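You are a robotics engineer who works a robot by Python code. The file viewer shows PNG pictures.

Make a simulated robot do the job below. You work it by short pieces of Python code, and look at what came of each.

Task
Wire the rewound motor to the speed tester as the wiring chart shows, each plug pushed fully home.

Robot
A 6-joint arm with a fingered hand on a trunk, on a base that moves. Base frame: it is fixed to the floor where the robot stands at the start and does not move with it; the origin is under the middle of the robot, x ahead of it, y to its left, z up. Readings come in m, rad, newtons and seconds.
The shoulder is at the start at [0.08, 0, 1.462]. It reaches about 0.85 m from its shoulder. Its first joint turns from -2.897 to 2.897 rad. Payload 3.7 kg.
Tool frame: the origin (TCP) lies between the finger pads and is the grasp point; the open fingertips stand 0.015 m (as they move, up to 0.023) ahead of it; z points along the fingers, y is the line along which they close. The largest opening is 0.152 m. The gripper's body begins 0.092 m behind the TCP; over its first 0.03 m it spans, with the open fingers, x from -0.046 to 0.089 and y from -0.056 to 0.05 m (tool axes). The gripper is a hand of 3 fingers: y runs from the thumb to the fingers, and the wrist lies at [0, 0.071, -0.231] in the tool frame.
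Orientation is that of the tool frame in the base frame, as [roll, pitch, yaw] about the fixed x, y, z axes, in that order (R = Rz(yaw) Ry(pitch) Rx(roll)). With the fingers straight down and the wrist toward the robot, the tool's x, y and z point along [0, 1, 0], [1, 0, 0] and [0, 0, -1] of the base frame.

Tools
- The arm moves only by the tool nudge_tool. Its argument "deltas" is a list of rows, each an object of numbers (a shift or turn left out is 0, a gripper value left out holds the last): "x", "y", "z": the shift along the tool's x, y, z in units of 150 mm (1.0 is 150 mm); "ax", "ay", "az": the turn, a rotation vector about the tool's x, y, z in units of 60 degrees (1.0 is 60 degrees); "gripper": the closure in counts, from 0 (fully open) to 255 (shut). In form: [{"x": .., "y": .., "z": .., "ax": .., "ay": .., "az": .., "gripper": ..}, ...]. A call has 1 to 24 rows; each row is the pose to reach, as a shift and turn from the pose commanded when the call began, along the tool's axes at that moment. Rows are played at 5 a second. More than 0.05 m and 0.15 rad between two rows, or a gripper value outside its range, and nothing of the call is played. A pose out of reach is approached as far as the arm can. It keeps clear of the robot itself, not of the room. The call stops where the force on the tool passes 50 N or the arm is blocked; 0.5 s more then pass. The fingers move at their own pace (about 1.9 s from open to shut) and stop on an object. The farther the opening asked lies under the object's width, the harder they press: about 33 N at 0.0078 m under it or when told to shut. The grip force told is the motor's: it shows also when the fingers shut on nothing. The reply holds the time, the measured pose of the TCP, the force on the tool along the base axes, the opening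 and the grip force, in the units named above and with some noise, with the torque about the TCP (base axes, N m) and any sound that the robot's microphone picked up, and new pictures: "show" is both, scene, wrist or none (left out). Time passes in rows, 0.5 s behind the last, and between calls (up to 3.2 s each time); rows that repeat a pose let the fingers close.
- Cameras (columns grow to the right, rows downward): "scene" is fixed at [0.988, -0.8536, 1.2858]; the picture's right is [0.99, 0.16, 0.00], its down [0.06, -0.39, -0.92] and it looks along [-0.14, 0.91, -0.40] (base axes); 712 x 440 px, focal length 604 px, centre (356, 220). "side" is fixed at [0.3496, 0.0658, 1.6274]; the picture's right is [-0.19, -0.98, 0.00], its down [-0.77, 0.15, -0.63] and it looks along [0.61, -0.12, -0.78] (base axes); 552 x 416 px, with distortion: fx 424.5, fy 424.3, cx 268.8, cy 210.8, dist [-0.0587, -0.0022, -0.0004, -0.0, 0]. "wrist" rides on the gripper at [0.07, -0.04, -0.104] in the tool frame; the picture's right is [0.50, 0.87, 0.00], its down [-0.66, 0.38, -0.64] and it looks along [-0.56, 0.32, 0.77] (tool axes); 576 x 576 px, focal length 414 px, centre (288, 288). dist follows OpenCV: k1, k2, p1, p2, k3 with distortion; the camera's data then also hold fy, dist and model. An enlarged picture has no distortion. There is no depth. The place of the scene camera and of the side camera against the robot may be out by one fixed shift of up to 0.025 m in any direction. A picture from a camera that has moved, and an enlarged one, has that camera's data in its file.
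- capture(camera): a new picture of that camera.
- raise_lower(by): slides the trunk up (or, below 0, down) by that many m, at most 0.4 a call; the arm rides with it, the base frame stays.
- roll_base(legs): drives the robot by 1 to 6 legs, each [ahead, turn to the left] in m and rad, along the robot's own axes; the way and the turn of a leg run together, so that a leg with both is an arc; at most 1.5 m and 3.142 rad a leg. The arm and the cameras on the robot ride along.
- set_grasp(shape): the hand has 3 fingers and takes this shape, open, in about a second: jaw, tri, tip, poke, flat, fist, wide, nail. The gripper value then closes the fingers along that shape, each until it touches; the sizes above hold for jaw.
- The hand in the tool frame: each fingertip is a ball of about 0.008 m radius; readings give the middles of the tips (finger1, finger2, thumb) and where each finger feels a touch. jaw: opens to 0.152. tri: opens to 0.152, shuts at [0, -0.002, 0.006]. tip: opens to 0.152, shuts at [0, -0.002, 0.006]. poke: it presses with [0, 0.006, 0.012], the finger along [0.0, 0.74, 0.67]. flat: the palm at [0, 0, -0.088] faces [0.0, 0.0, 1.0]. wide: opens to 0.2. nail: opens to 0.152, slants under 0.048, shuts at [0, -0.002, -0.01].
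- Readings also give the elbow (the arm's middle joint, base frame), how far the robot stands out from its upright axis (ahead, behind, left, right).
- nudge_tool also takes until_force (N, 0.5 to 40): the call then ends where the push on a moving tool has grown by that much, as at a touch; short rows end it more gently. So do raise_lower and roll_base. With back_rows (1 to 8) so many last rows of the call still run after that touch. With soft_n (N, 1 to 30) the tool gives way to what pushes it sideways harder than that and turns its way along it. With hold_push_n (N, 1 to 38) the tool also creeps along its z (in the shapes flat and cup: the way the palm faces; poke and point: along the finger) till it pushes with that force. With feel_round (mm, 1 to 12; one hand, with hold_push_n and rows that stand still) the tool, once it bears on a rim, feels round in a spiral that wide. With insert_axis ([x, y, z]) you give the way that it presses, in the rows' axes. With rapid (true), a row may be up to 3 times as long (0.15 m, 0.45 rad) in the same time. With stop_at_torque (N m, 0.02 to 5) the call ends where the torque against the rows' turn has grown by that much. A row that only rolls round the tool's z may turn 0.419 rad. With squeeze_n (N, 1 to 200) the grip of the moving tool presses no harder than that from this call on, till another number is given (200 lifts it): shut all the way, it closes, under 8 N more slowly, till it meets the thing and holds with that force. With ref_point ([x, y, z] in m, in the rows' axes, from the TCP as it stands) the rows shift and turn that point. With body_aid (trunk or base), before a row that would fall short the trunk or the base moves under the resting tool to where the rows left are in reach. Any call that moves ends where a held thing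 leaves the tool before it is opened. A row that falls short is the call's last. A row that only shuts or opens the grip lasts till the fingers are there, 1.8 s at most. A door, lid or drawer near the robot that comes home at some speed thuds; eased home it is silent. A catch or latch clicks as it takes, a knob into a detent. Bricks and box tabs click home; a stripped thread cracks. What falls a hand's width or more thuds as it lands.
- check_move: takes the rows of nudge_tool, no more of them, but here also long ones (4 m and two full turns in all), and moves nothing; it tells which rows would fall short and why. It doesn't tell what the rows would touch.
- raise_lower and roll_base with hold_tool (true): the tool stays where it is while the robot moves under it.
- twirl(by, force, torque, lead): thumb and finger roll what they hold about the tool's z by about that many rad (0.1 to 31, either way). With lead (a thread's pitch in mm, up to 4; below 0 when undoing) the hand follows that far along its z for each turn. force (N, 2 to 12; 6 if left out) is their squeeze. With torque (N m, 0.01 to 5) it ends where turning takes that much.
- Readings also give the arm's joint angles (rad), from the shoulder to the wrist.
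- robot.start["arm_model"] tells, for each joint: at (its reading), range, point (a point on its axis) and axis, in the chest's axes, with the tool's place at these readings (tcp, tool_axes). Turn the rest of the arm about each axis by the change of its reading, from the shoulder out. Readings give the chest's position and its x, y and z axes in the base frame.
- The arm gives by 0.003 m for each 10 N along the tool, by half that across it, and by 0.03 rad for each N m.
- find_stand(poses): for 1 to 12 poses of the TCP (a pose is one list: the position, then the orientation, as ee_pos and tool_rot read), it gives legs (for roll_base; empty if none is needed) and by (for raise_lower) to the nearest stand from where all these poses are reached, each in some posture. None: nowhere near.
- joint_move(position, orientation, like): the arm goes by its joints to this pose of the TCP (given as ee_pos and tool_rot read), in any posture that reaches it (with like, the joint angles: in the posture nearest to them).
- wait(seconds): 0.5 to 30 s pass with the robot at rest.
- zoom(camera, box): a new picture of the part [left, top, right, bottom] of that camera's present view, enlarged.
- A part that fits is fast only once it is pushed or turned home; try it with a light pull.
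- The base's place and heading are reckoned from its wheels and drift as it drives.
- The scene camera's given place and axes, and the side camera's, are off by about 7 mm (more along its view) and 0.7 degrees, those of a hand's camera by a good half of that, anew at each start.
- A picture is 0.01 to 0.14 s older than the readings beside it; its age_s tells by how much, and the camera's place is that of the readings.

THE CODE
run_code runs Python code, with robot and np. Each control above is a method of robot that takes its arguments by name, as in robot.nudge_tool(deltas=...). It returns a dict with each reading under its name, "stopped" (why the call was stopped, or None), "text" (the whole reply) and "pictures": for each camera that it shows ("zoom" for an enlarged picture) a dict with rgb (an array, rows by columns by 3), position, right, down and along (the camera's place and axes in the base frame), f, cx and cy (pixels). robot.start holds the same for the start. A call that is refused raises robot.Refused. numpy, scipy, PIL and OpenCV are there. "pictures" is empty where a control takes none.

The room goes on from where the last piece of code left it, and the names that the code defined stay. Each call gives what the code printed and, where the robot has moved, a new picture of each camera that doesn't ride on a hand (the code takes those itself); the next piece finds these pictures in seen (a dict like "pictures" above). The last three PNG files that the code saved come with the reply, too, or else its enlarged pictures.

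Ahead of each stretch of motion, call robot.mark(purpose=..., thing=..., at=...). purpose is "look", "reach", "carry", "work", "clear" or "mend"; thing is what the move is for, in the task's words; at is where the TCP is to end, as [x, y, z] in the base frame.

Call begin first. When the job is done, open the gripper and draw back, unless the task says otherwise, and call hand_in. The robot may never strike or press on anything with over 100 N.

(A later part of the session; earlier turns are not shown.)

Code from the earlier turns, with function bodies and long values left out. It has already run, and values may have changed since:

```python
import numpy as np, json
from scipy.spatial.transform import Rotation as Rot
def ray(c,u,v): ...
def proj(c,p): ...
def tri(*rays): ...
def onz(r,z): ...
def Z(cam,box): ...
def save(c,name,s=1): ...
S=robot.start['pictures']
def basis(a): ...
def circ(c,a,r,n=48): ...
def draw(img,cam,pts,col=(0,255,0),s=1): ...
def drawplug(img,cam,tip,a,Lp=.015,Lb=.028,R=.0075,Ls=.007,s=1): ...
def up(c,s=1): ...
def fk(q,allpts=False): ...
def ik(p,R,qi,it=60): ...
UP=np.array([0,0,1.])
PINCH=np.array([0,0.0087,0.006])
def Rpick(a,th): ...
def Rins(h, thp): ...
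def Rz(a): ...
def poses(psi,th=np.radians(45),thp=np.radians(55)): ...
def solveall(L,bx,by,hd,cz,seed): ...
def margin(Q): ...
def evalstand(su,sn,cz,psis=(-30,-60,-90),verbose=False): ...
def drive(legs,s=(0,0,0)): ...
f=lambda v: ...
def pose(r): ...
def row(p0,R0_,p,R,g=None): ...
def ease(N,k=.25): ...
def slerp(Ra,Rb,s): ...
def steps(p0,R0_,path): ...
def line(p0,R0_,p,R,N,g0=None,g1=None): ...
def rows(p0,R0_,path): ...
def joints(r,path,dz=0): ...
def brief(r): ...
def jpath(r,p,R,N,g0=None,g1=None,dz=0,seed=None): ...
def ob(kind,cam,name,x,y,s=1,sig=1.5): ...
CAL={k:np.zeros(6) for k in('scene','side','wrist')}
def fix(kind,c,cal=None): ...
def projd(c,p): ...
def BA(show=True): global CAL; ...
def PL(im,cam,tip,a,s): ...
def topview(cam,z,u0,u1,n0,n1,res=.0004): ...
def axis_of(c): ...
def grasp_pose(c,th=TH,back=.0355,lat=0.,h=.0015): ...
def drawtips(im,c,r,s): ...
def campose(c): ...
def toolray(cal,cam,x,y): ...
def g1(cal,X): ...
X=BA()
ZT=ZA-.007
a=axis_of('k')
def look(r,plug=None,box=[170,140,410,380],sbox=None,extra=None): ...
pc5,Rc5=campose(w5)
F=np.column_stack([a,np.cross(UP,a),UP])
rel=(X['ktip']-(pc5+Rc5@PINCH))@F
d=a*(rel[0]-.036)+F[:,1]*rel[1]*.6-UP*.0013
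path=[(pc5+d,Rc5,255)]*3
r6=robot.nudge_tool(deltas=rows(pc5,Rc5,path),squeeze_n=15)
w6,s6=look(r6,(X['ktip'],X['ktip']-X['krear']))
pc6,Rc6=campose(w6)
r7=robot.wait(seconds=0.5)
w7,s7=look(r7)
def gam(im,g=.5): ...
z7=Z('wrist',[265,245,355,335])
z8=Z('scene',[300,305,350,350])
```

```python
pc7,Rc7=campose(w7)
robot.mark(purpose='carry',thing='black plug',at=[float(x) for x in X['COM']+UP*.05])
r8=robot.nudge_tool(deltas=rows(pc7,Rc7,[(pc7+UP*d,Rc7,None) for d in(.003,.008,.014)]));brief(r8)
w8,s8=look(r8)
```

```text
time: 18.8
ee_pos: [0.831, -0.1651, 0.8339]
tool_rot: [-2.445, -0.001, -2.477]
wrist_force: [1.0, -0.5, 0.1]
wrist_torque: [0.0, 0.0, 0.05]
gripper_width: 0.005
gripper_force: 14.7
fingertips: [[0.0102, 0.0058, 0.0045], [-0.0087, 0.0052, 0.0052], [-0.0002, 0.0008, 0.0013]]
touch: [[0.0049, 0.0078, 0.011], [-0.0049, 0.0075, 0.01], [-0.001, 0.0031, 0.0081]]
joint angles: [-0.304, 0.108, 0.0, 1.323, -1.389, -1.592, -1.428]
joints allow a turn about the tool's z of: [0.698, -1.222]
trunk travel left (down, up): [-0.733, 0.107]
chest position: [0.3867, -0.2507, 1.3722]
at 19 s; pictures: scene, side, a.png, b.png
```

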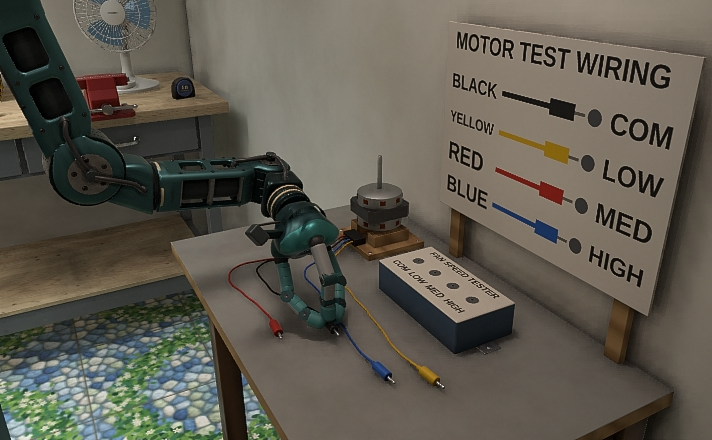

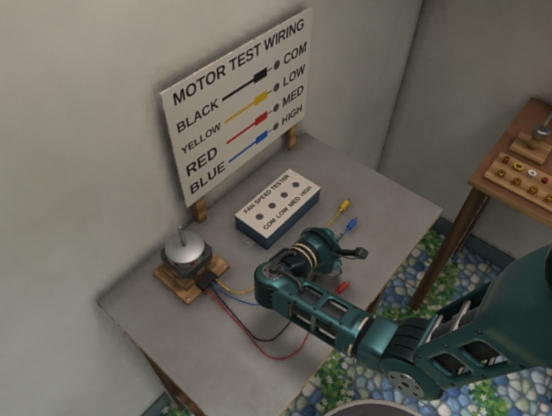

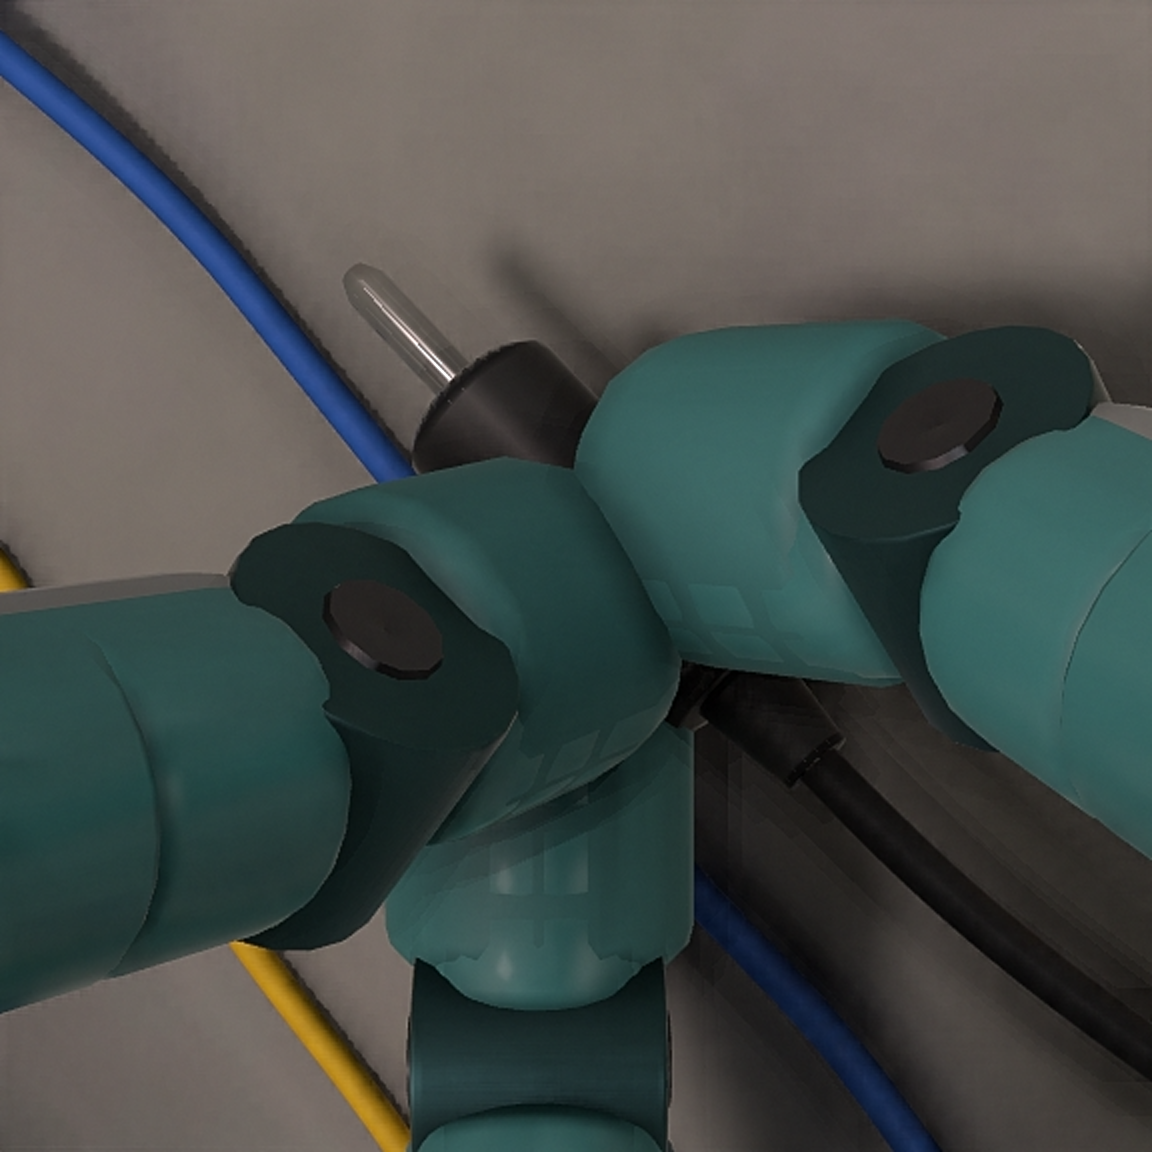

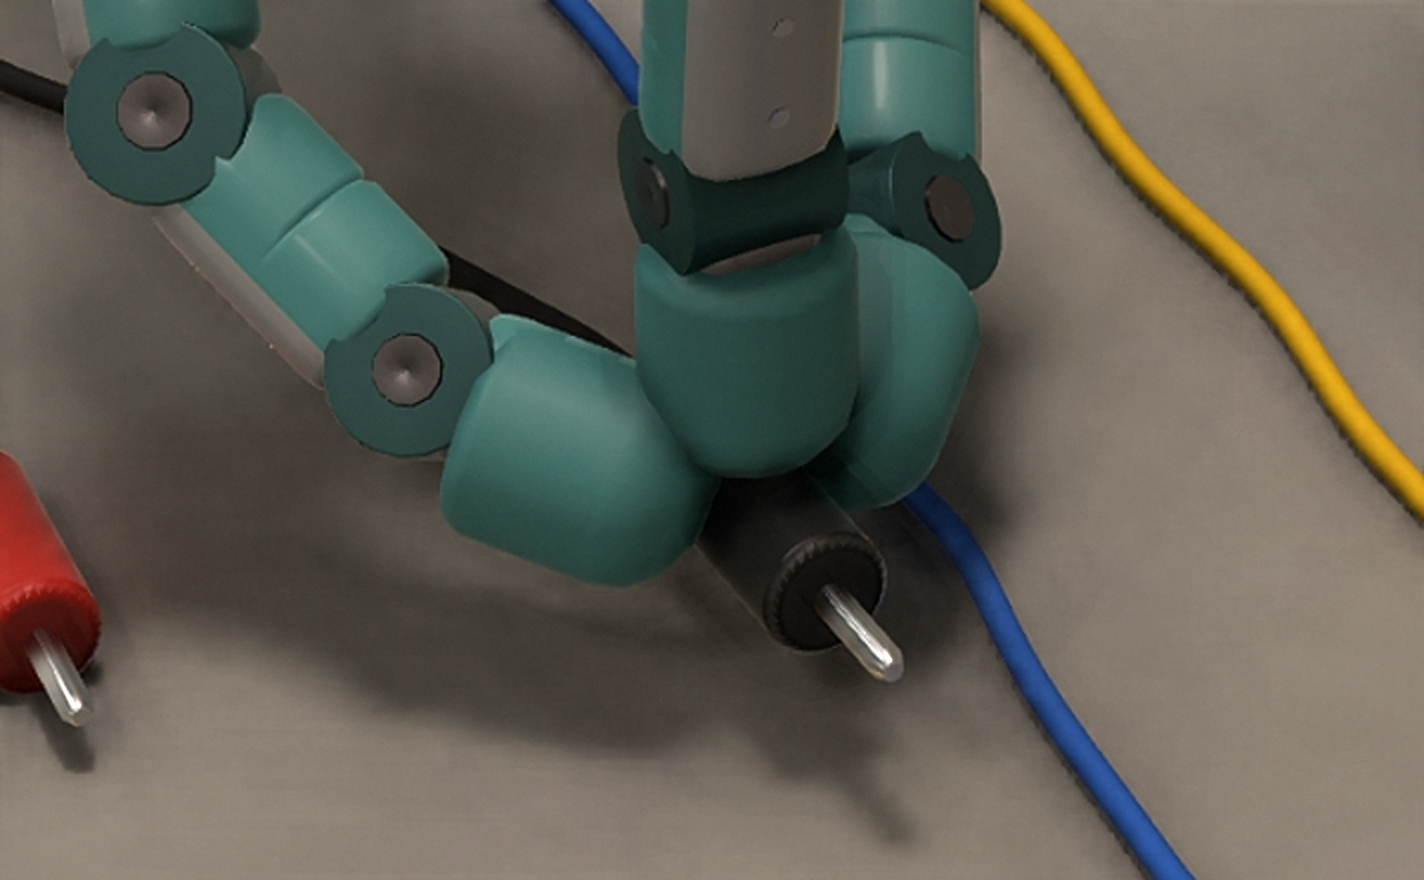

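```python
def TT(*obs): return tri(*[ray(fix(k,c),x/s,y/s) for k,c,x,y,s in obs])
pc8,Rc8=campose(w8)
tip8,e=TT(('wrist',w8,351,270,2),('scene',s8,892,671,2));print(tip8,e,Rc8.T@(tip8-pc8))
dip,e=TT(('wrist',w8,383,628,2),('scene',s8,655,193,2));print('thumb dip',Rc8.T@(dip-pc8),e)
wf=robot.capture(camera='wrist')['pictures']['wrist'];save(wf,'w.png',2)
# rear of the plug: on the wrist ray, 50.3 mm from the tip
o,d=ray(fix('wrist',w8),817/2,762/2);ts=np.linspace(.1,.16,601);Q=o+ts[:,None]*d;e=np.abs(np.linalg.norm(Q-tip8,axis=1)-.0503)
print([(round(t,4),Rc8.T@(tip8-q)/.0503) for t,q,x in zip(ts,Q,e) if x<.0001][::3])
BOXC=(X['COM']+X['HIGH'])/2;ZB=BOXC[2]
u=(X['HIGH']-X['COM']);u[2]=0;u/=np.linalg.norm(u);n=np.cross(UP,u)
print('box',[( (X[k]-BOXC)@u,(X[k]-BOXC)@n) for k in('boxc_C','boxc_H','boxc_far','chartBL','shaft')])
HAND=[]
for sx in(1,-1):
    for a_,b_ in(((.011,.006,.005),(.029,.017,-.011)),((.029,.017,-.011),(.045,.026,-.043)),((.045,.026,-.043),(.036,.021,-.092))):
        for s in(0,.5,1):HAND.append((np.array(a_)*(1-s)*[sx,1,1]+np.array(b_)*s*[sx,1,1],.0105,'finger'))
for a_,b_ in(((0,0,.002),(0,-.018,-.017)),((0,-.018,-.017),(0,-.047,-.04)),((0,-.047,-.04),(0,-.042,-.092))):
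    for s in(0,.25,.5,.75,1):HAND.append((np.array(a_)*(1-s)+np.array(b_)*s,.0105,'thumb'))
HAND+=[(np.array([0,0,-.125]),.055,'palm'),(np.array([.075,-.043,-.111]),.022,'cam'),(np.array([0,.03,-.18]),.05,'flange'),(np.array([0,.071,-.231]),.06,'wrist')]
STAND=[]
def sdbox(q,h): d=np.abs(q)-h;return np.linalg.norm(np.maximum(d,0))+min(d.max(),0)
def clear(p,R,tip=None):
    best={}
    for c,rad,nm in HAND+([(tip,.002,'pin')] if tip is not None else []):
        w=p+R@c;q=w-BOXC
        ds={'table':w[2]-ZT,'box':sdbox(np.array([q@u,q@n,w[2]-(ZB+ZT)/2]),np.array([.1,.049,(ZB-ZT)/2])),'chart':.112-q@n,
            'motor':min(sdbox(w-np.r_[X['shaft'][:2],.855],np.array([.055,.055,.06])),sdbox(w-np.r_[X['shaft'][:2],.88],np.array([.005,.005,.087])))}
        for s in STAND:ds[s]=sdbox(np.array([np.linalg.norm((w-X[s])[:2]),w[2]-ZB-.02]),np.array([.007,.02]))
        for k,v in ds.items():
            if k not in best or v-rad<best[k][0]:best[k]=(round(float(v-rad),4),nm)
    return best
def clearpath(path,tip=None):
    cs=[clear(x[0],x[1],tip) for x in path];return {k:min((c[k]+(i,) for i,c in enumerate(cs))) for k in cs[0]}
tipT=Rc8.T@(tip8-pc8)
def carry(r,pa,Ra,tipT,goal,Rg,N=18,hump=.04):
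    jp=jpath(r,goal-Rg@tipT,Rg,N);t0=pa+Ra@tipT;out=[]
    c1=t0+UP*(goal[2]-t0[2]+hump);c2=goal+UP*hump*.6+(t0-goal)*[.25,.25,0]
    for s,x in zip(ease(N),jp):
        t=(1-s)**3*t0+3*s*(1-s)**2*c1+3*s*s*(1-s)*c2+s**3*goal;out.append((t-x[1]@tipT,x[1],None))
    return out
for psi in(-45,-60,-75):
    Rg=Rins(Rz(np.radians(psi))@u,np.radians(40))
    path=carry(r8,pc8,Rc8,tipT,X['COM']+UP*.014,Rg);J=joints(r8,path)
    print(psi,steps(pc8,Rc8,path),J[:,4].min(),J[:,6].max(),J[-1],clearpath(path,tipT),'\n home',clear(X['COM']-UP*.0145-Rg@tipT,Rg))
```

```text
[ 0.8503 -0.1918  0.8198] [np.float64(4.913758547598113e-05), np.float64(4.91375854759888e-05)] [ 0.0011 -0.017   0.0334]
thumb dip [ 0.0082 -0.0142 -0.0167] [np.float64(3.005634453556401e-05), np.float64(3.0056344535547697e-05)]
[(np.float64(0.1396), array([ 0.0398, -0.7905,  0.6144])), (np.float64(0.1399), array([ 0.0428, -0.7931,  0.61  ])), (np.float64(0.1402), array([ 0.0458, -0.7957,  0.6055])), (np.float64(0.1405), array([ 0.0488, -0.7984,  0.6011])), (np.float64(0.1408), array([ 0.0518, -0.801 ,  0.5966])), (np.float64(0.1411), array([ 0.0547, -0.8036,  0.5922])), (np.float64(0.1414), array([ 0.0577, -0.8062,  0.5877])), (np.float64(0.1417), array([ 0.0607, -0.8089,  0.5833])), (np.float64(0.142), array([ 0.0637, -0.8115,  0.5789])), (np.float64(0.1423), array([ 0.0667, -0.8141,  0.5744])), (np.float64(0.1426), array([ 0.0697, -0.8167,  0.57  ])), (np.float64(0.1429), array([ 0.0727, -0.8194,  0.5655])), (np.float64(0.1432), array([ 0.0757, -0.822 ,  0.5611])), (np.float64(0.1448), array([ 0.0916, -0.836 ,  0.5374])), (np.float64(0.1451), array([ 0.0946, -0.8386,  0.5329])), (np.float64(0.1454), array([ 0.0976, -0.8412,  0.5285])), (np.float64(0.1457), array([ 0.1006, -0.8439,  0.524 ])), (np.float64(0.146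), array([ 0.1036, -0.8465,  0.5196])), (np.float64(0.1463), array([ 0.1066, -0.8491,  0.5152])), (np.float64(0.1466), array([ 0.1095, -0.8517,  0.5107])), (np.float64(0.1469), array([ 0.1125, -0.8544,  0.5063])), (np.float64(0.1472), array([ 0.1155, -0.857 ,  0.5018])), (np.float64(0.1475), array([ 0.1185, -0.8596,  0.4974])), (np.float64(0.1478), array([ 0.1215, -0.8622,  0.4929])), (np.float64(0.1481), array([ 0.1245, -0.8649,  0.4885])), (np.float64(0.1484), array([ 0.1275, -0.8675,  0.484 ]))]
box [(np.float64(-0.09988442961523264), np.float64(0.04669760720273636)), (np.float64(0.09924294743366838), np.float64(-0.0511582817730886)), (np.float64(0.09962169809308326), np.float64(0.046937571116365935)), (np.float64(-0.17425134633452868), np.float64(0.11773217755461599)), (np.float64(-0.2524852894144584), np.float64(0.036870083647641654))]
-45 (np.float64(0.016619134621977998), 0.12230807761577776) -1.9754926651027347 8.115510650918333e-06 [ 0.3033  0.5417  1.1885  0.1708 -1.6871 -1.3101  0.    ] {'table': (0.0214, 'finger', 0), 'box': (0.012, 'pin', 17), 'chart': (0.0888, 'finger', 17), 'motor': (0.0897, 'wrist', 0)} 
 home {'table': (0.0527, 'thumb'), 'box': (-0.0001, 'thumb'), 'chart': (0.0888, 'finger'), 'motor': (0.1116, 'finger')}
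-60 (np.float64(0.016431422411829696), 0.13022834307676764) -1.9882230140300992 7.260790110741522e-06 [ 0.2724  0.4232  1.3922  0.1523 -1.7247 -1.0107  0.    ] {'table': (0.0213, 'finger', 0), 'box': (0.012, 'pin', 17), 'chart': (0.097, 'finger', 17), 'motor': (0.0904, 'wrist', 0)} 
 home {'table': (0.0527, 'thumb'), 'box': (0.0029, 'thumb'), 'chart': (0.097, 'finger'), 'motor': (0.1051, 'finger')}
-75 (np.float64(0.016190438134677184), 0.1397644574758415) -1.98180272176177 8.381068854257182e-06 [ 0.2153  0.3326  1.5378  0.1167 -1.7376 -0.6949  0.    ] {'table': (0.0212, 'finger', 0), 'box': (0.012, 'pin', 17), 'chart': (0.1051, 'finger', 17), 'motor': (0.0911, 'wrist', 0)} 
 home {'table': (0.0527, 'thumb'), 'box': (0.0043, 'thumb'), 'chart': (0.1051, 'finger'), 'motor': (0.0972, 'finger')}
at 19 s; pictures: w.png
```

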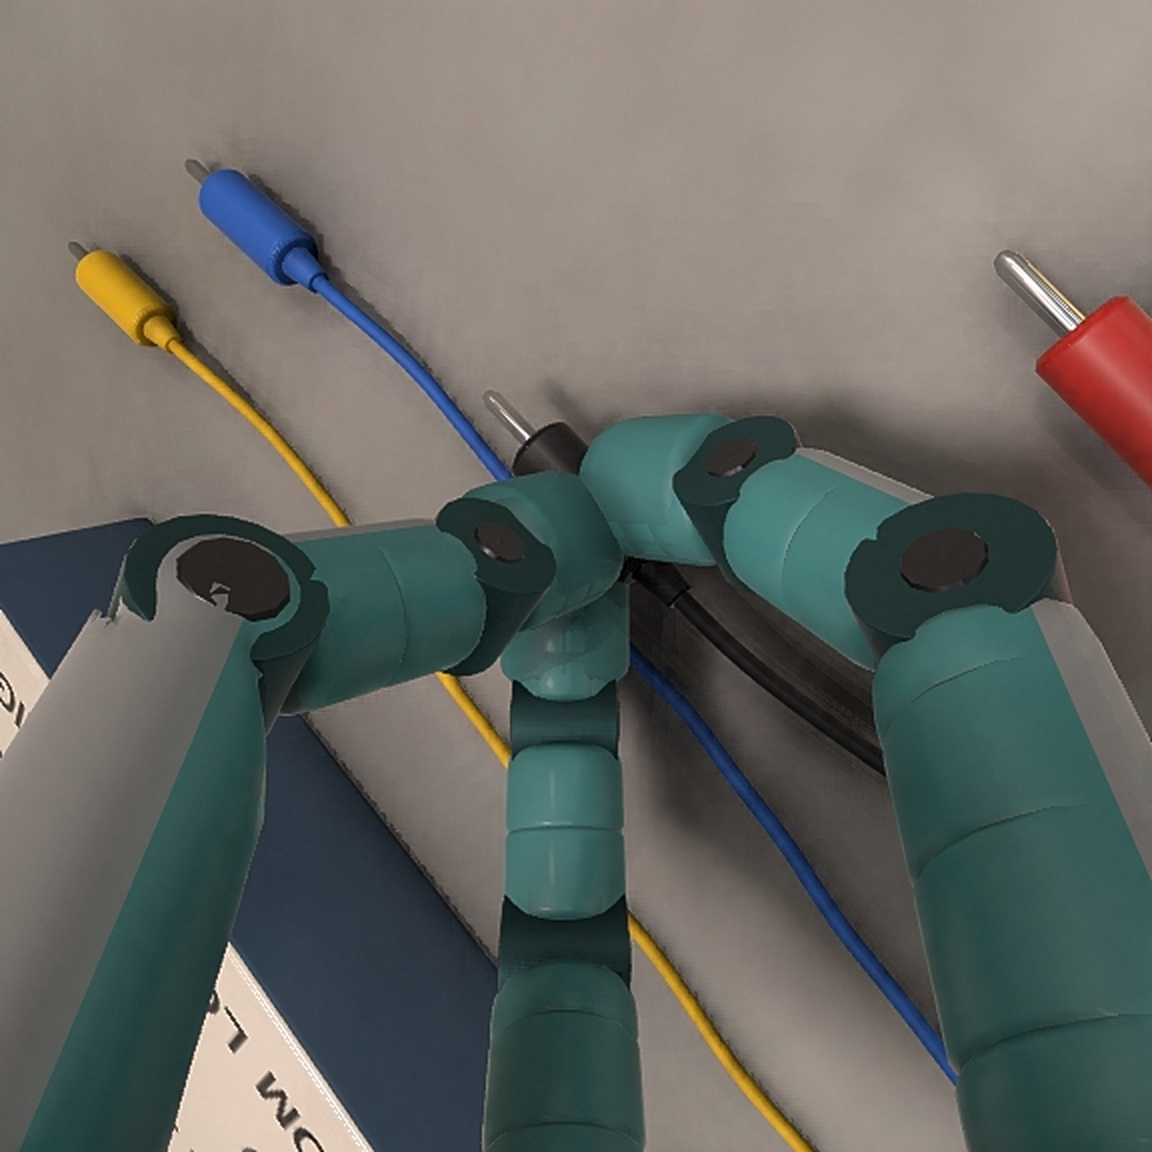

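```python
Rg=Rins(Rz(np.radians(-65))@u,np.radians(40))
path=carry(r8,pc8,Rc8,tipT,X['COM']+UP*.014,Rg,N=18,hump=.025);J=joints(r8,path)
print(steps(pc8,Rc8,path),J[:,4].min(),clearpath(path,tipT))
ck=robot.check_move(deltas=rows(pc8,Rc8,path))['text'];print(ck)
if ck.startswith('every row'):
    robot.mark(purpose='carry',thing='black plug',at=[float(x) for x in path[-1][0]])
    r9=robot.nudge_tool(deltas=rows(pc8,Rc8,path));brief(r9)
def look2(sock):
    cw=robot.capture(camera='wrist')['pictures']['wrist'];pc,Rc=campose(cw)
    w=Z('wrist',[170,130,370,330]);save(gam(up(w,2),.75),'a.png')
    q=proj(fix('scene',S['scene']),X[sock]+UP*.025);s=Z('scene',[int(q[0]-56),int(q[1]-35),int(q[0]+57),int(q[1]+35)]);save(gam(up(s,2),.7),'b.png')
    q=projd(fix('side',S['side']),X[sock]+UP*.025);d=Z('side',[int(q[0]-32),int(q[1]-24),int(q[0]+32),int(q[1]+24)]);save(gam(up(d,2),.7),'c.png')
    return w,s,d
w9,s9,d9=look2('COM')
```

```text
(np.float64(0.01534651557865554), 0.13324260543546296) -1.964710067025253 {'table': (0.0205, 'finger', 0), 'box': (0.012, 'pin', 17), 'chart': (0.0998, 'finger', 17), 'motor': (0.0903, 'wrist', 0)}
every row is in reach
fingertips at the last pose, as now bent (base frame): [[0.936, -0.026, 0.904], [0.953, -0.035, 0.903], [0.942, -0.036, 0.903]]
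time: 23.1
ee_pos: [0.9413, -0.036, 0.9014]
tool_rot: [2.27, -0.002, 2.661]
wrist_force: [0.3, 0.2, -0.6]
wrist_torque: [0.01, -0.02, 0.03]
gripper_width: 0.0038
gripper_force: 15.0
fingertips: [[0.0097, 0.0061, 0.0059], [-0.0088, 0.005, 0.0065], [0.0003, 0.0015, 0.001]]
touch: [[0.0046, 0.0082, 0.0107], [-0.0054, 0.0075, 0.0114], [-0.0014, 0.003, 0.0086]]
joint angles: [0.253, 0.4, 0.0, 1.428, 0.141, -1.724, -0.906]
joints allow a turn about the tool's z of: [4.189, -1.92]
trunk travel left (down, up): [-0.733, 0.107]
chest position: [0.3867, -0.2508, 1.3722]
at 23 s; pictures: scene, side, a.png, b.png, c.png
```

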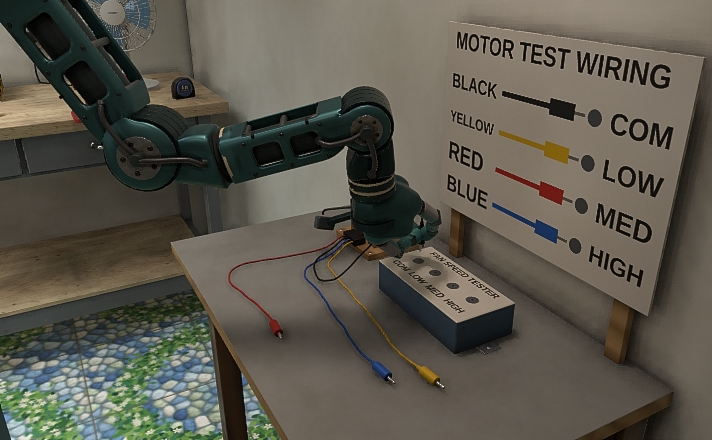

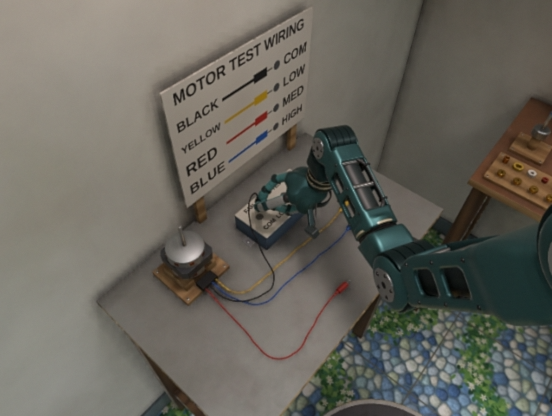

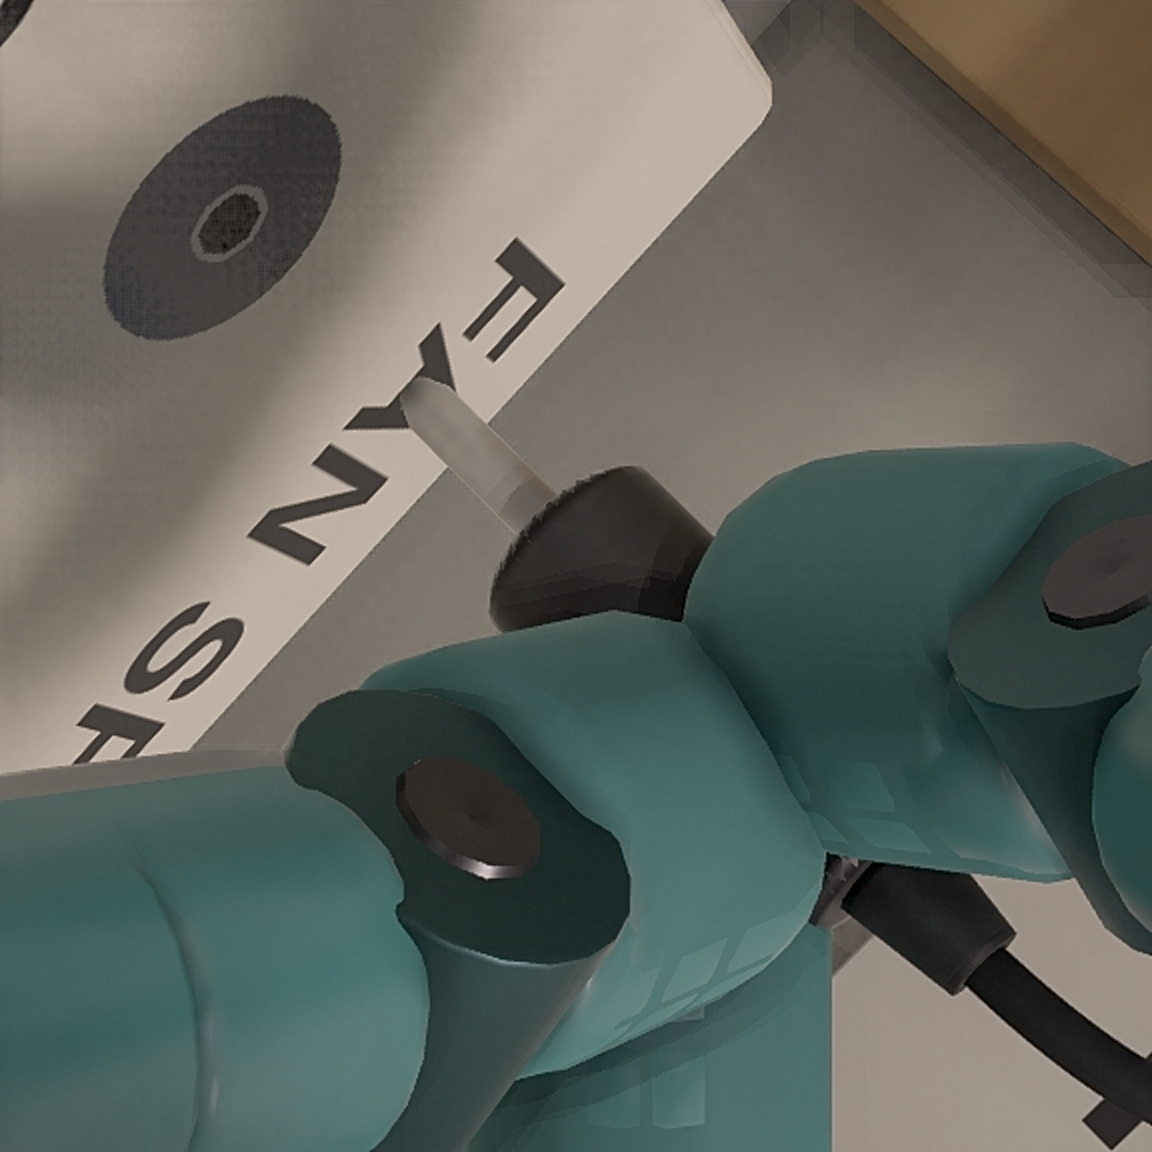

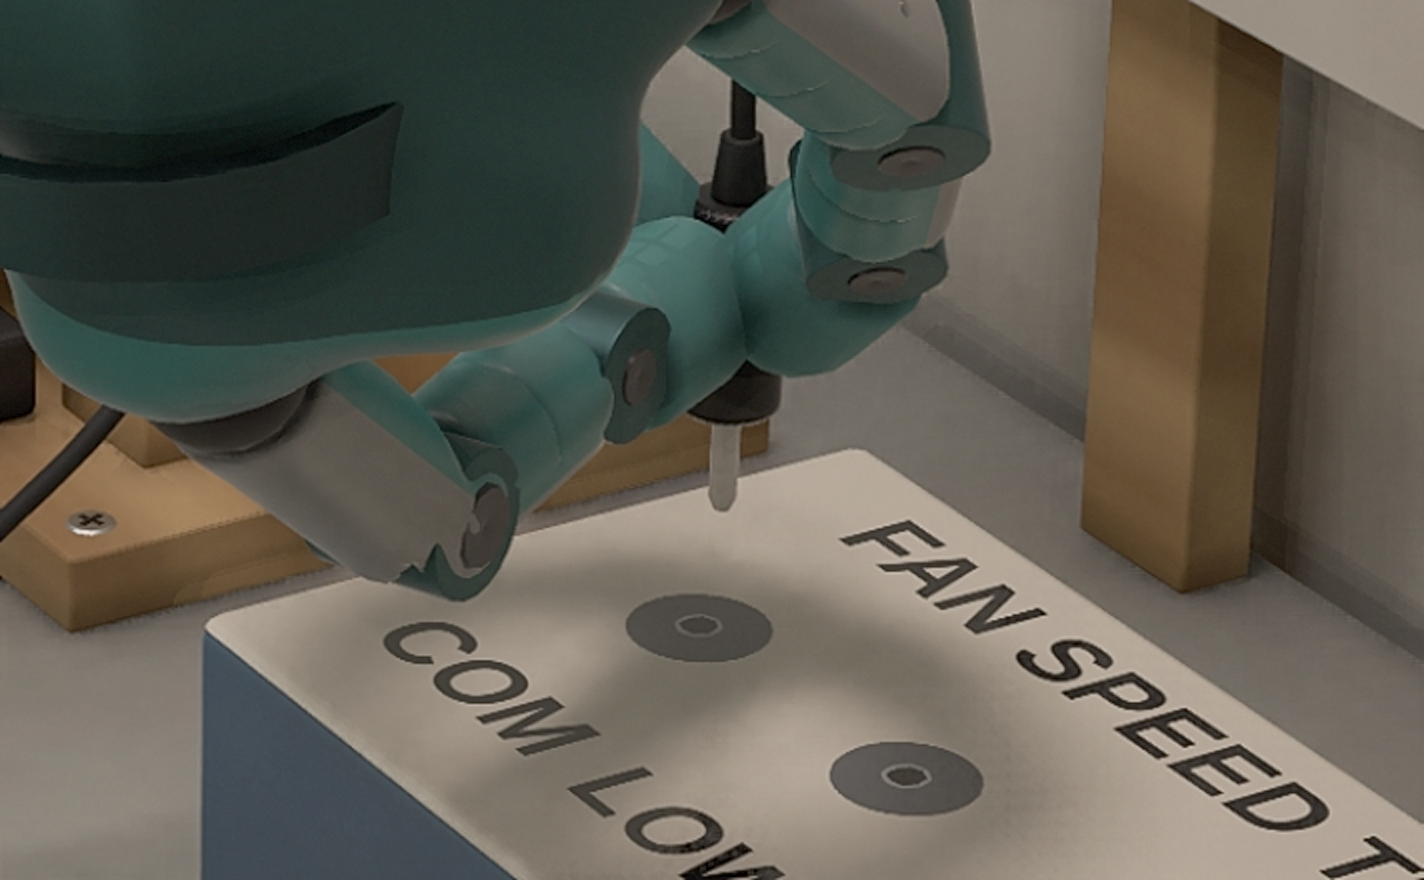

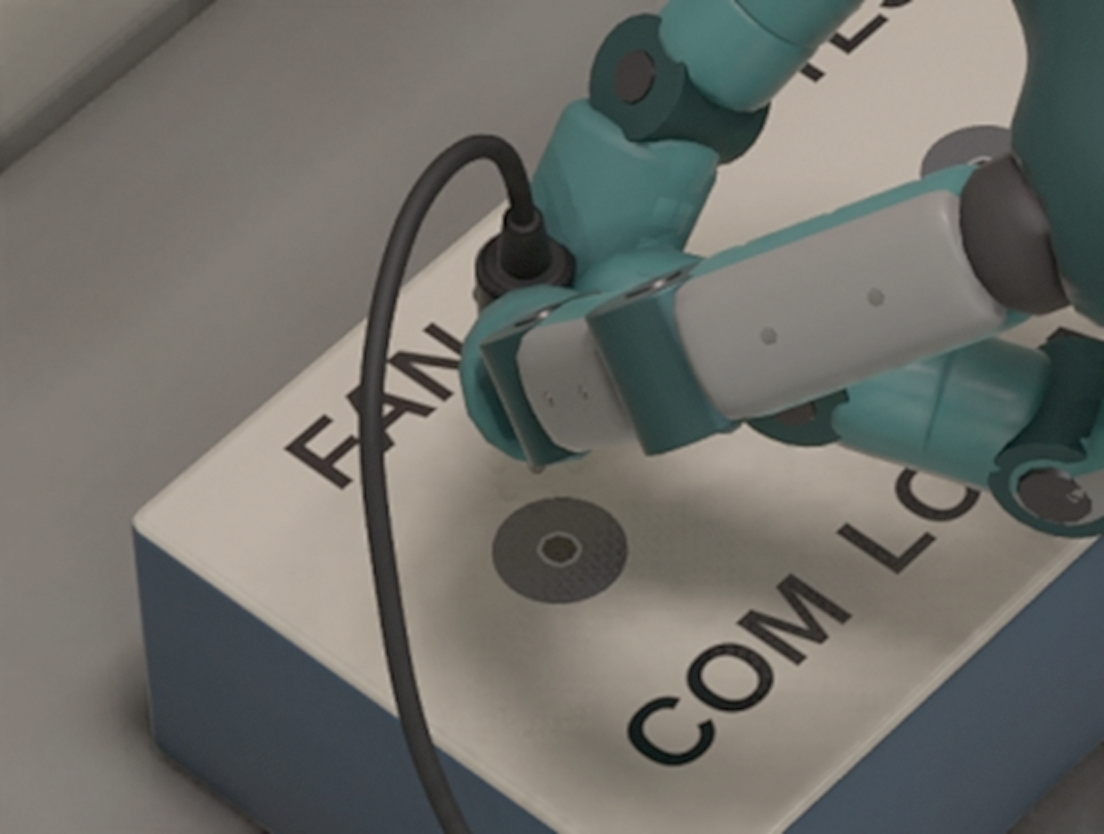

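```python
for k,pts in(('k9tip',((413,390),(723,508),(537,467))),('k9rear',((985,963),(742,135),(522,217))),('COM',((230,223),(698,625),(559,549)))):
    for kind,c,(x,y) in zip(('wrist','scene','side'),(w9,s9,d9),pts):ob(kind,c,k,x,y,2,1.5)
X=BA(show=False);print(CAL)
ZA=np.mean([X[c+k][2] for c in 'kyrb' for k in('tip','rear')]);ZT=ZA-.007;BOXC=(X['COM']+X['HIGH'])/2;ZB=BOXC[2]
ax=X['k9tip']-X['k9rear'];print('len',np.linalg.norm(ax),'axis',ax/np.linalg.norm(ax),'tip-sock',X['k9tip']-X['COM'],X['COM'],ZT)
for k,pts in(('k9tip',((413,390),(723,508),(537,467))),('k9rear',((985,963),(742,135),(522,217))),('COM',((230,223),(698,625),(559,549)))):
    print(k,TT(*[(kind,c,x,y,2) for kind,c,(x,y) in zip(('wrist','scene','side'),(w9,s9,d9),pts)]),TT(*[(kind,c,x,y,2) for kind,c,(x,y) in zip(('wrist','scene'),(w9,s9),pts)]))
pc9,Rc9=campose(w9);print(Rc9.T@(X['k9tip']-pc9),Rc9.T@ax/np.linalg.norm(ax))
pip,e=TT(('scene',s9,487,525,2),('side',d9,1055,495,2));print(Rc9.T@(pip-pc9),e)
```

```text
{'scene': array([-0.0031,  0.0028, -0.0078, -0.0033, -0.003 ,  0.0067]), 'side': array([-0.0093,  0.0073,  0.01  ,  0.0059,  0.0068,  0.0066]), 'wrist': array([ 0.0005, -0.0007,  0.0064,  0.0062,  0.0072, -0.0002])}
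len 0.04983000342885445 axis [-0.0103 -0.0179 -0.9998] tip-sock [0.0022 0.0024 0.0151] [ 0.9475 -0.0248  0.8504] 0.7973864375007905
k9tip (array([ 0.9496, -0.0223,  0.8654]), [np.float64(0.00026805781511763635), np.float64(0.00014332122483237615), np.float64(0.0001687122985934566)]) (array([ 0.9496, -0.0222,  0.8653]), [np.float64(0.0001904137062568482), np.float64(0.00019041370625705312)])
k9rear (array([ 0.9502, -0.0214,  0.9152]), [np.float64(0.00023507419392716514), np.float64(0.00012983555909368296), np.float64(0.00020232438827426691)]) (array([ 0.9501, -0.0213,  0.9151]), [np.float64(0.00014828317491253772), np.float64(0.00014828317491240647)])
COM (array([ 0.9473, -0.0247,  0.8503]), [np.float64(0.00024230174013257992), np.float64(0.00012487247526308544), np.float64(0.00017731867770715294)]) (array([ 0.9472, -0.0248,  0.8503]), [np.float64(0.00016488220143864028), np.float64(0.00016488220143865147)])
[-0.0005 -0.0162  0.0345] [ 0.0006 -0.7783  0.6279]
[-0.0026 -0.0419 -0.0305] [np.float64(0.00542236259319034), np.float64(0.005422362593190259)]
at 23 s; pictures: none, as the robot has not moved
```

```python
def align(pc,Rc,tip,rear,sock,h,N=3):
    ax=(tip-rear)/np.linalg.norm(tip-rear);rv=np.cross(ax,-UP);tT=Rc.T@(tip-pc);out=[]
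    for i in range(1,N+1):
        s=i/N;R=Rot.from_rotvec(rv*min(1,s*1.5)).as_matrix()@Rc;g=sock+UP*h
        t=tip+(g-tip)*np.array([min(1,s*1.5),min(1,s*1.5),s]);out.append((t-R@tT,R,None))
    return out
path=align(pc9,Rc9,np.array([.9496,-.0222,.8653]),np.array([.9501,-.0213,.9151]),np.array([.9473,-.0247,.8503]),.003)
r10=robot.nudge_tool(deltas=rows(pc9,Rc9,path));brief(r10)
w10,s10,d10=look2('COM')
```

```text
time: 23.9
ee_pos: [0.9391, -0.0398, 0.8889]
tool_rot: [2.255, 0.001, 2.664]
wrist_force: [0.1, 0.1, -0.4]
wrist_torque: [0.01, 0.04, -0.02]
gripper_width: 0.0038
gripper_force: 15.1
fingertips: [[0.0097, 0.0061, 0.0059], [-0.0088, 0.005, 0.0065], [0.0003, 0.0015, 0.001]]
touch: [[0.0049, 0.0084, 0.0103], [-0.0054, 0.0084, 0.0106], [-0.0012, 0.0036, 0.0078]]
joint angles: [0.267, 0.377, 0.0, 1.412, 0.155, -1.674, -0.925]
joints allow a turn about the tool's z of: [4.014, -1.745]
trunk travel left (down, up): [-0.733, 0.107]
chest position: [0.3867, -0.2508, 1.3722]
at 24 s; pictures: scene, side, a.png, b.png, c.png
```

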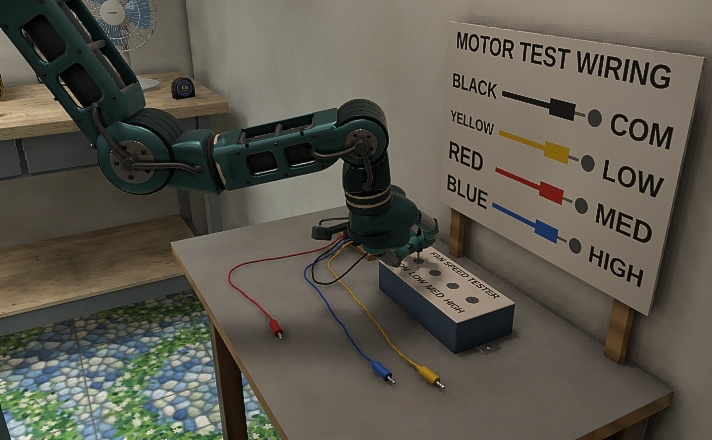

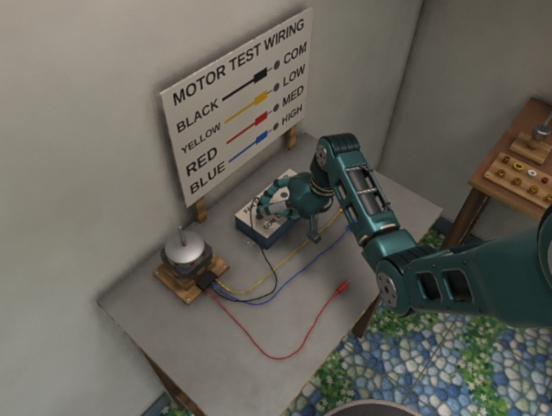

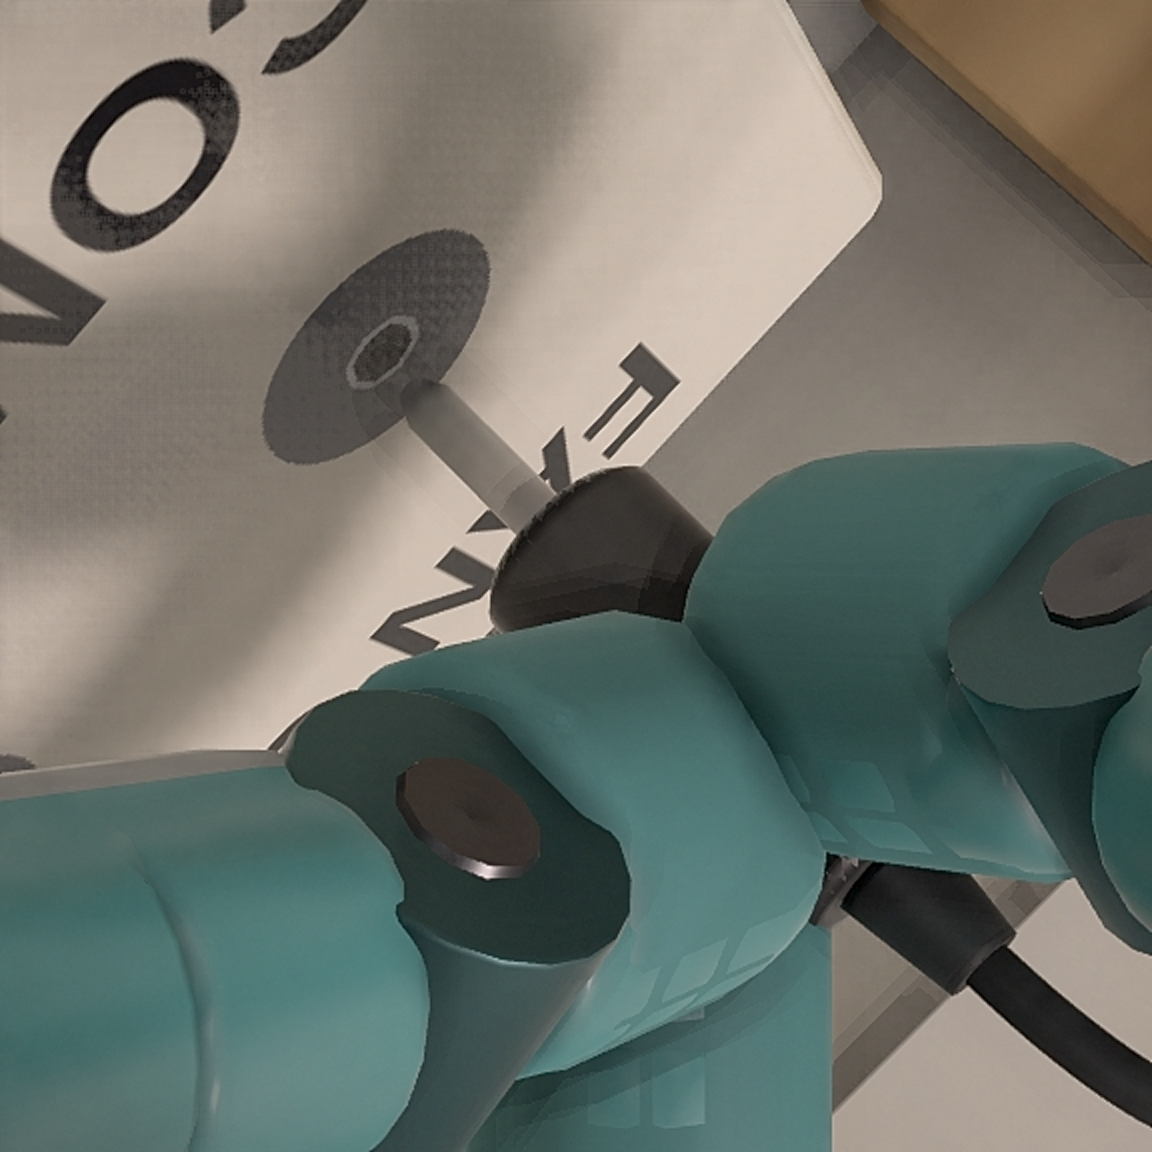

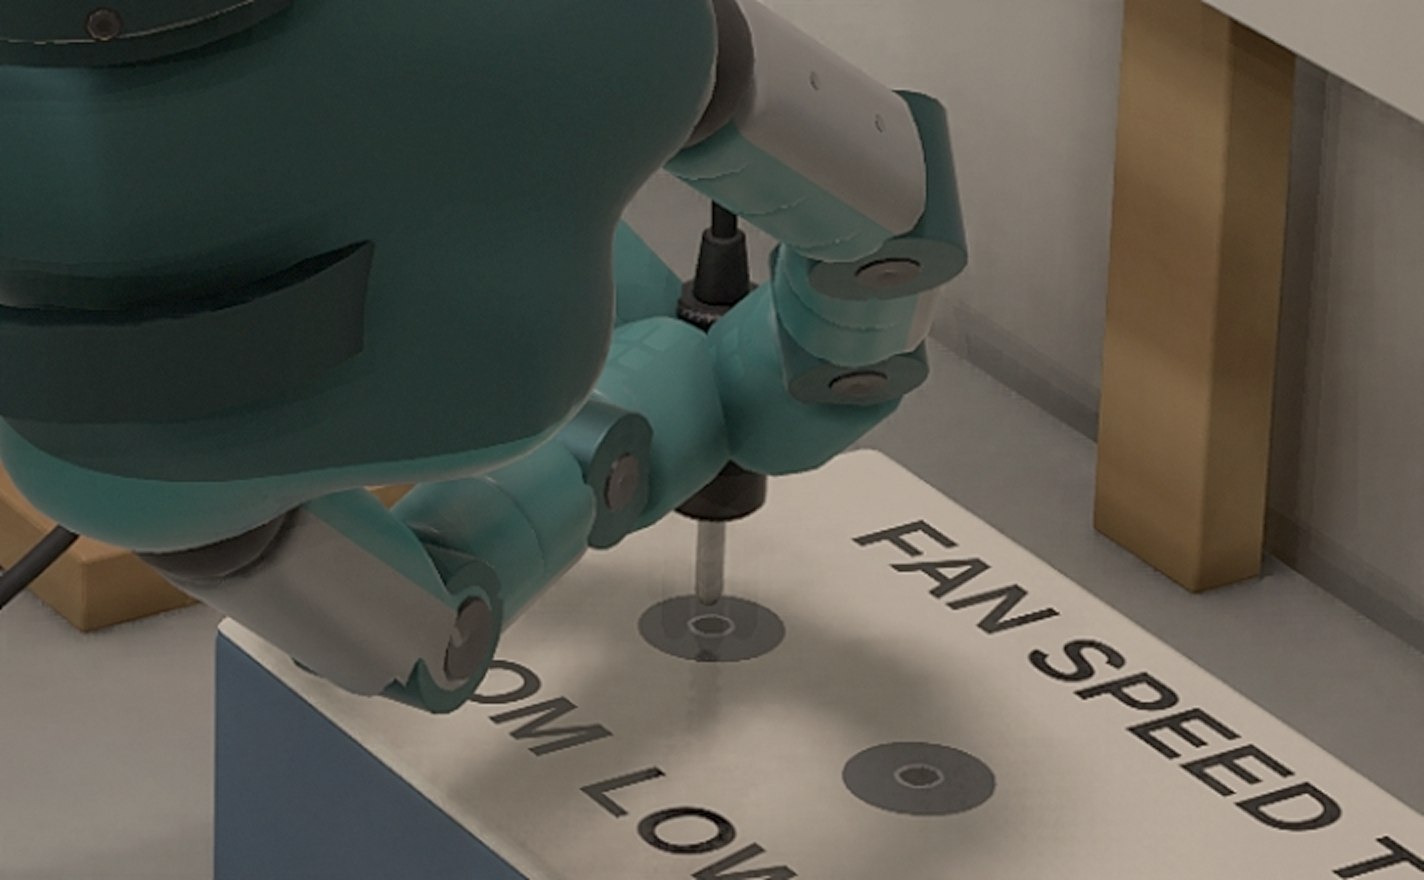

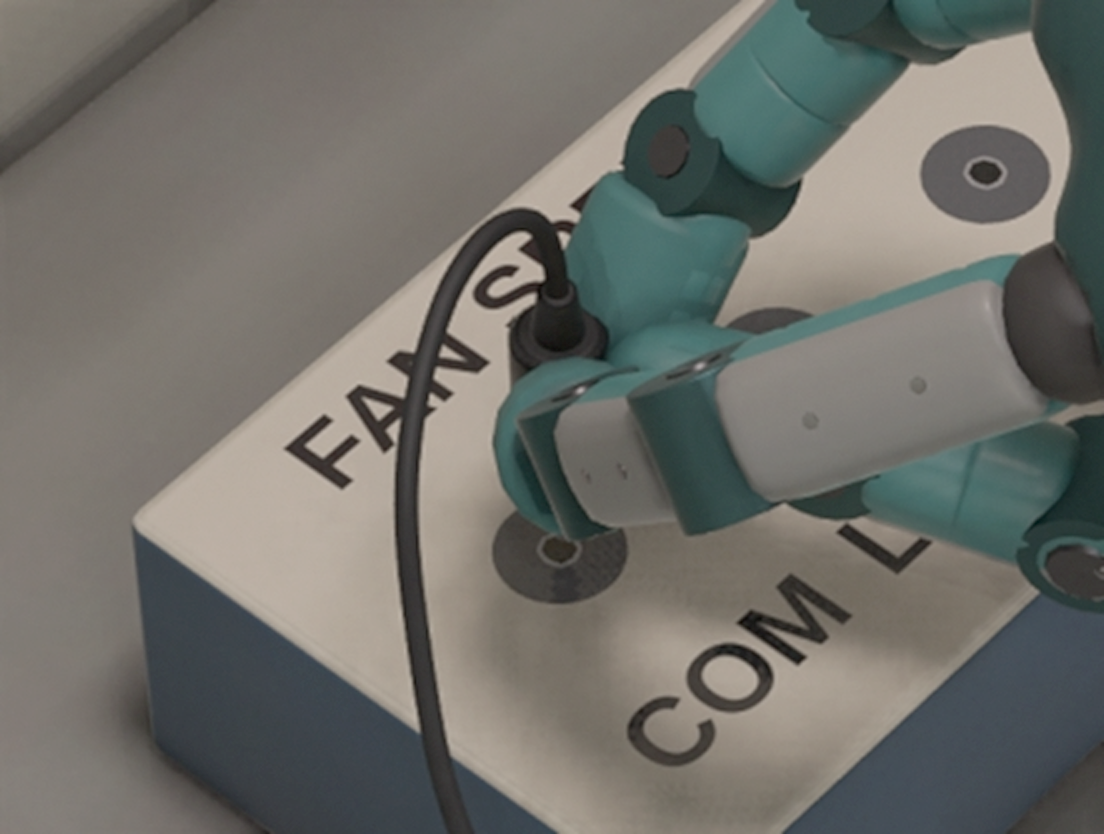

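```python
tip,e1=TT(('wrist',w10,413,390,2),('scene',s10,709,603,2));so,e2=TT(('wrist',w10,383,352,2),('scene',s10,710,625,2));print(tip-so,e1,e2)
pc10,Rc10=campose(w10);off=(so-tip)*[1,1,0]
robot.mark(purpose='work',thing='black plug',at=[float(x) for x in pc10+off-UP*.0175])
path=[(pc10+off-UP*d,Rc10,None) for d in np.arange(.002,.0225,.002)]
r11=robot.nudge_tool(deltas=rows(pc10,Rc10,path),until_force=12);brief(r11)
w11,s11,d11=look2('COM');pc11,Rc11=campose(w11);print(pc11-pc10)
```

```text
[-0.0002 -0.0006  0.0034] [np.float64(0.0006255856889072017), np.float64(0.0006255856889071629)] [np.float64(0.0005528483958662478), np.float64(0.0005528483958662423)]
time: 26.6
ee_pos: [0.9397, -0.0395, 0.8728]
tool_rot: [2.243, 0.006, 2.661]
wrist_force: [-0.2, -0.7, 7.9]
wrist_torque: [0.08, -0.05, -0.01]
gripper_width: 0.0038
gripper_force: 15.0
fingertips: [[0.0097, 0.0061, 0.0059], [-0.0088, 0.005, 0.0065], [0.0003, 0.0015, 0.001]]
touch: [[0.0048, 0.0083, 0.0109], [-0.005, 0.0064, 0.01], -]
joint angles: [0.269, 0.374, 0.0, 1.346, 0.159, -1.599, -0.939]
joints allow a turn about the tool's z of: [4.014, -1.745]
trunk travel left (down, up): [-0.733, 0.107]
chest position: [0.3844, -0.251, 1.3724]
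[-0.0005  0.0006 -0.018 ]
at 27 s; pictures: scene, side, a.png, b.png, c.png
```

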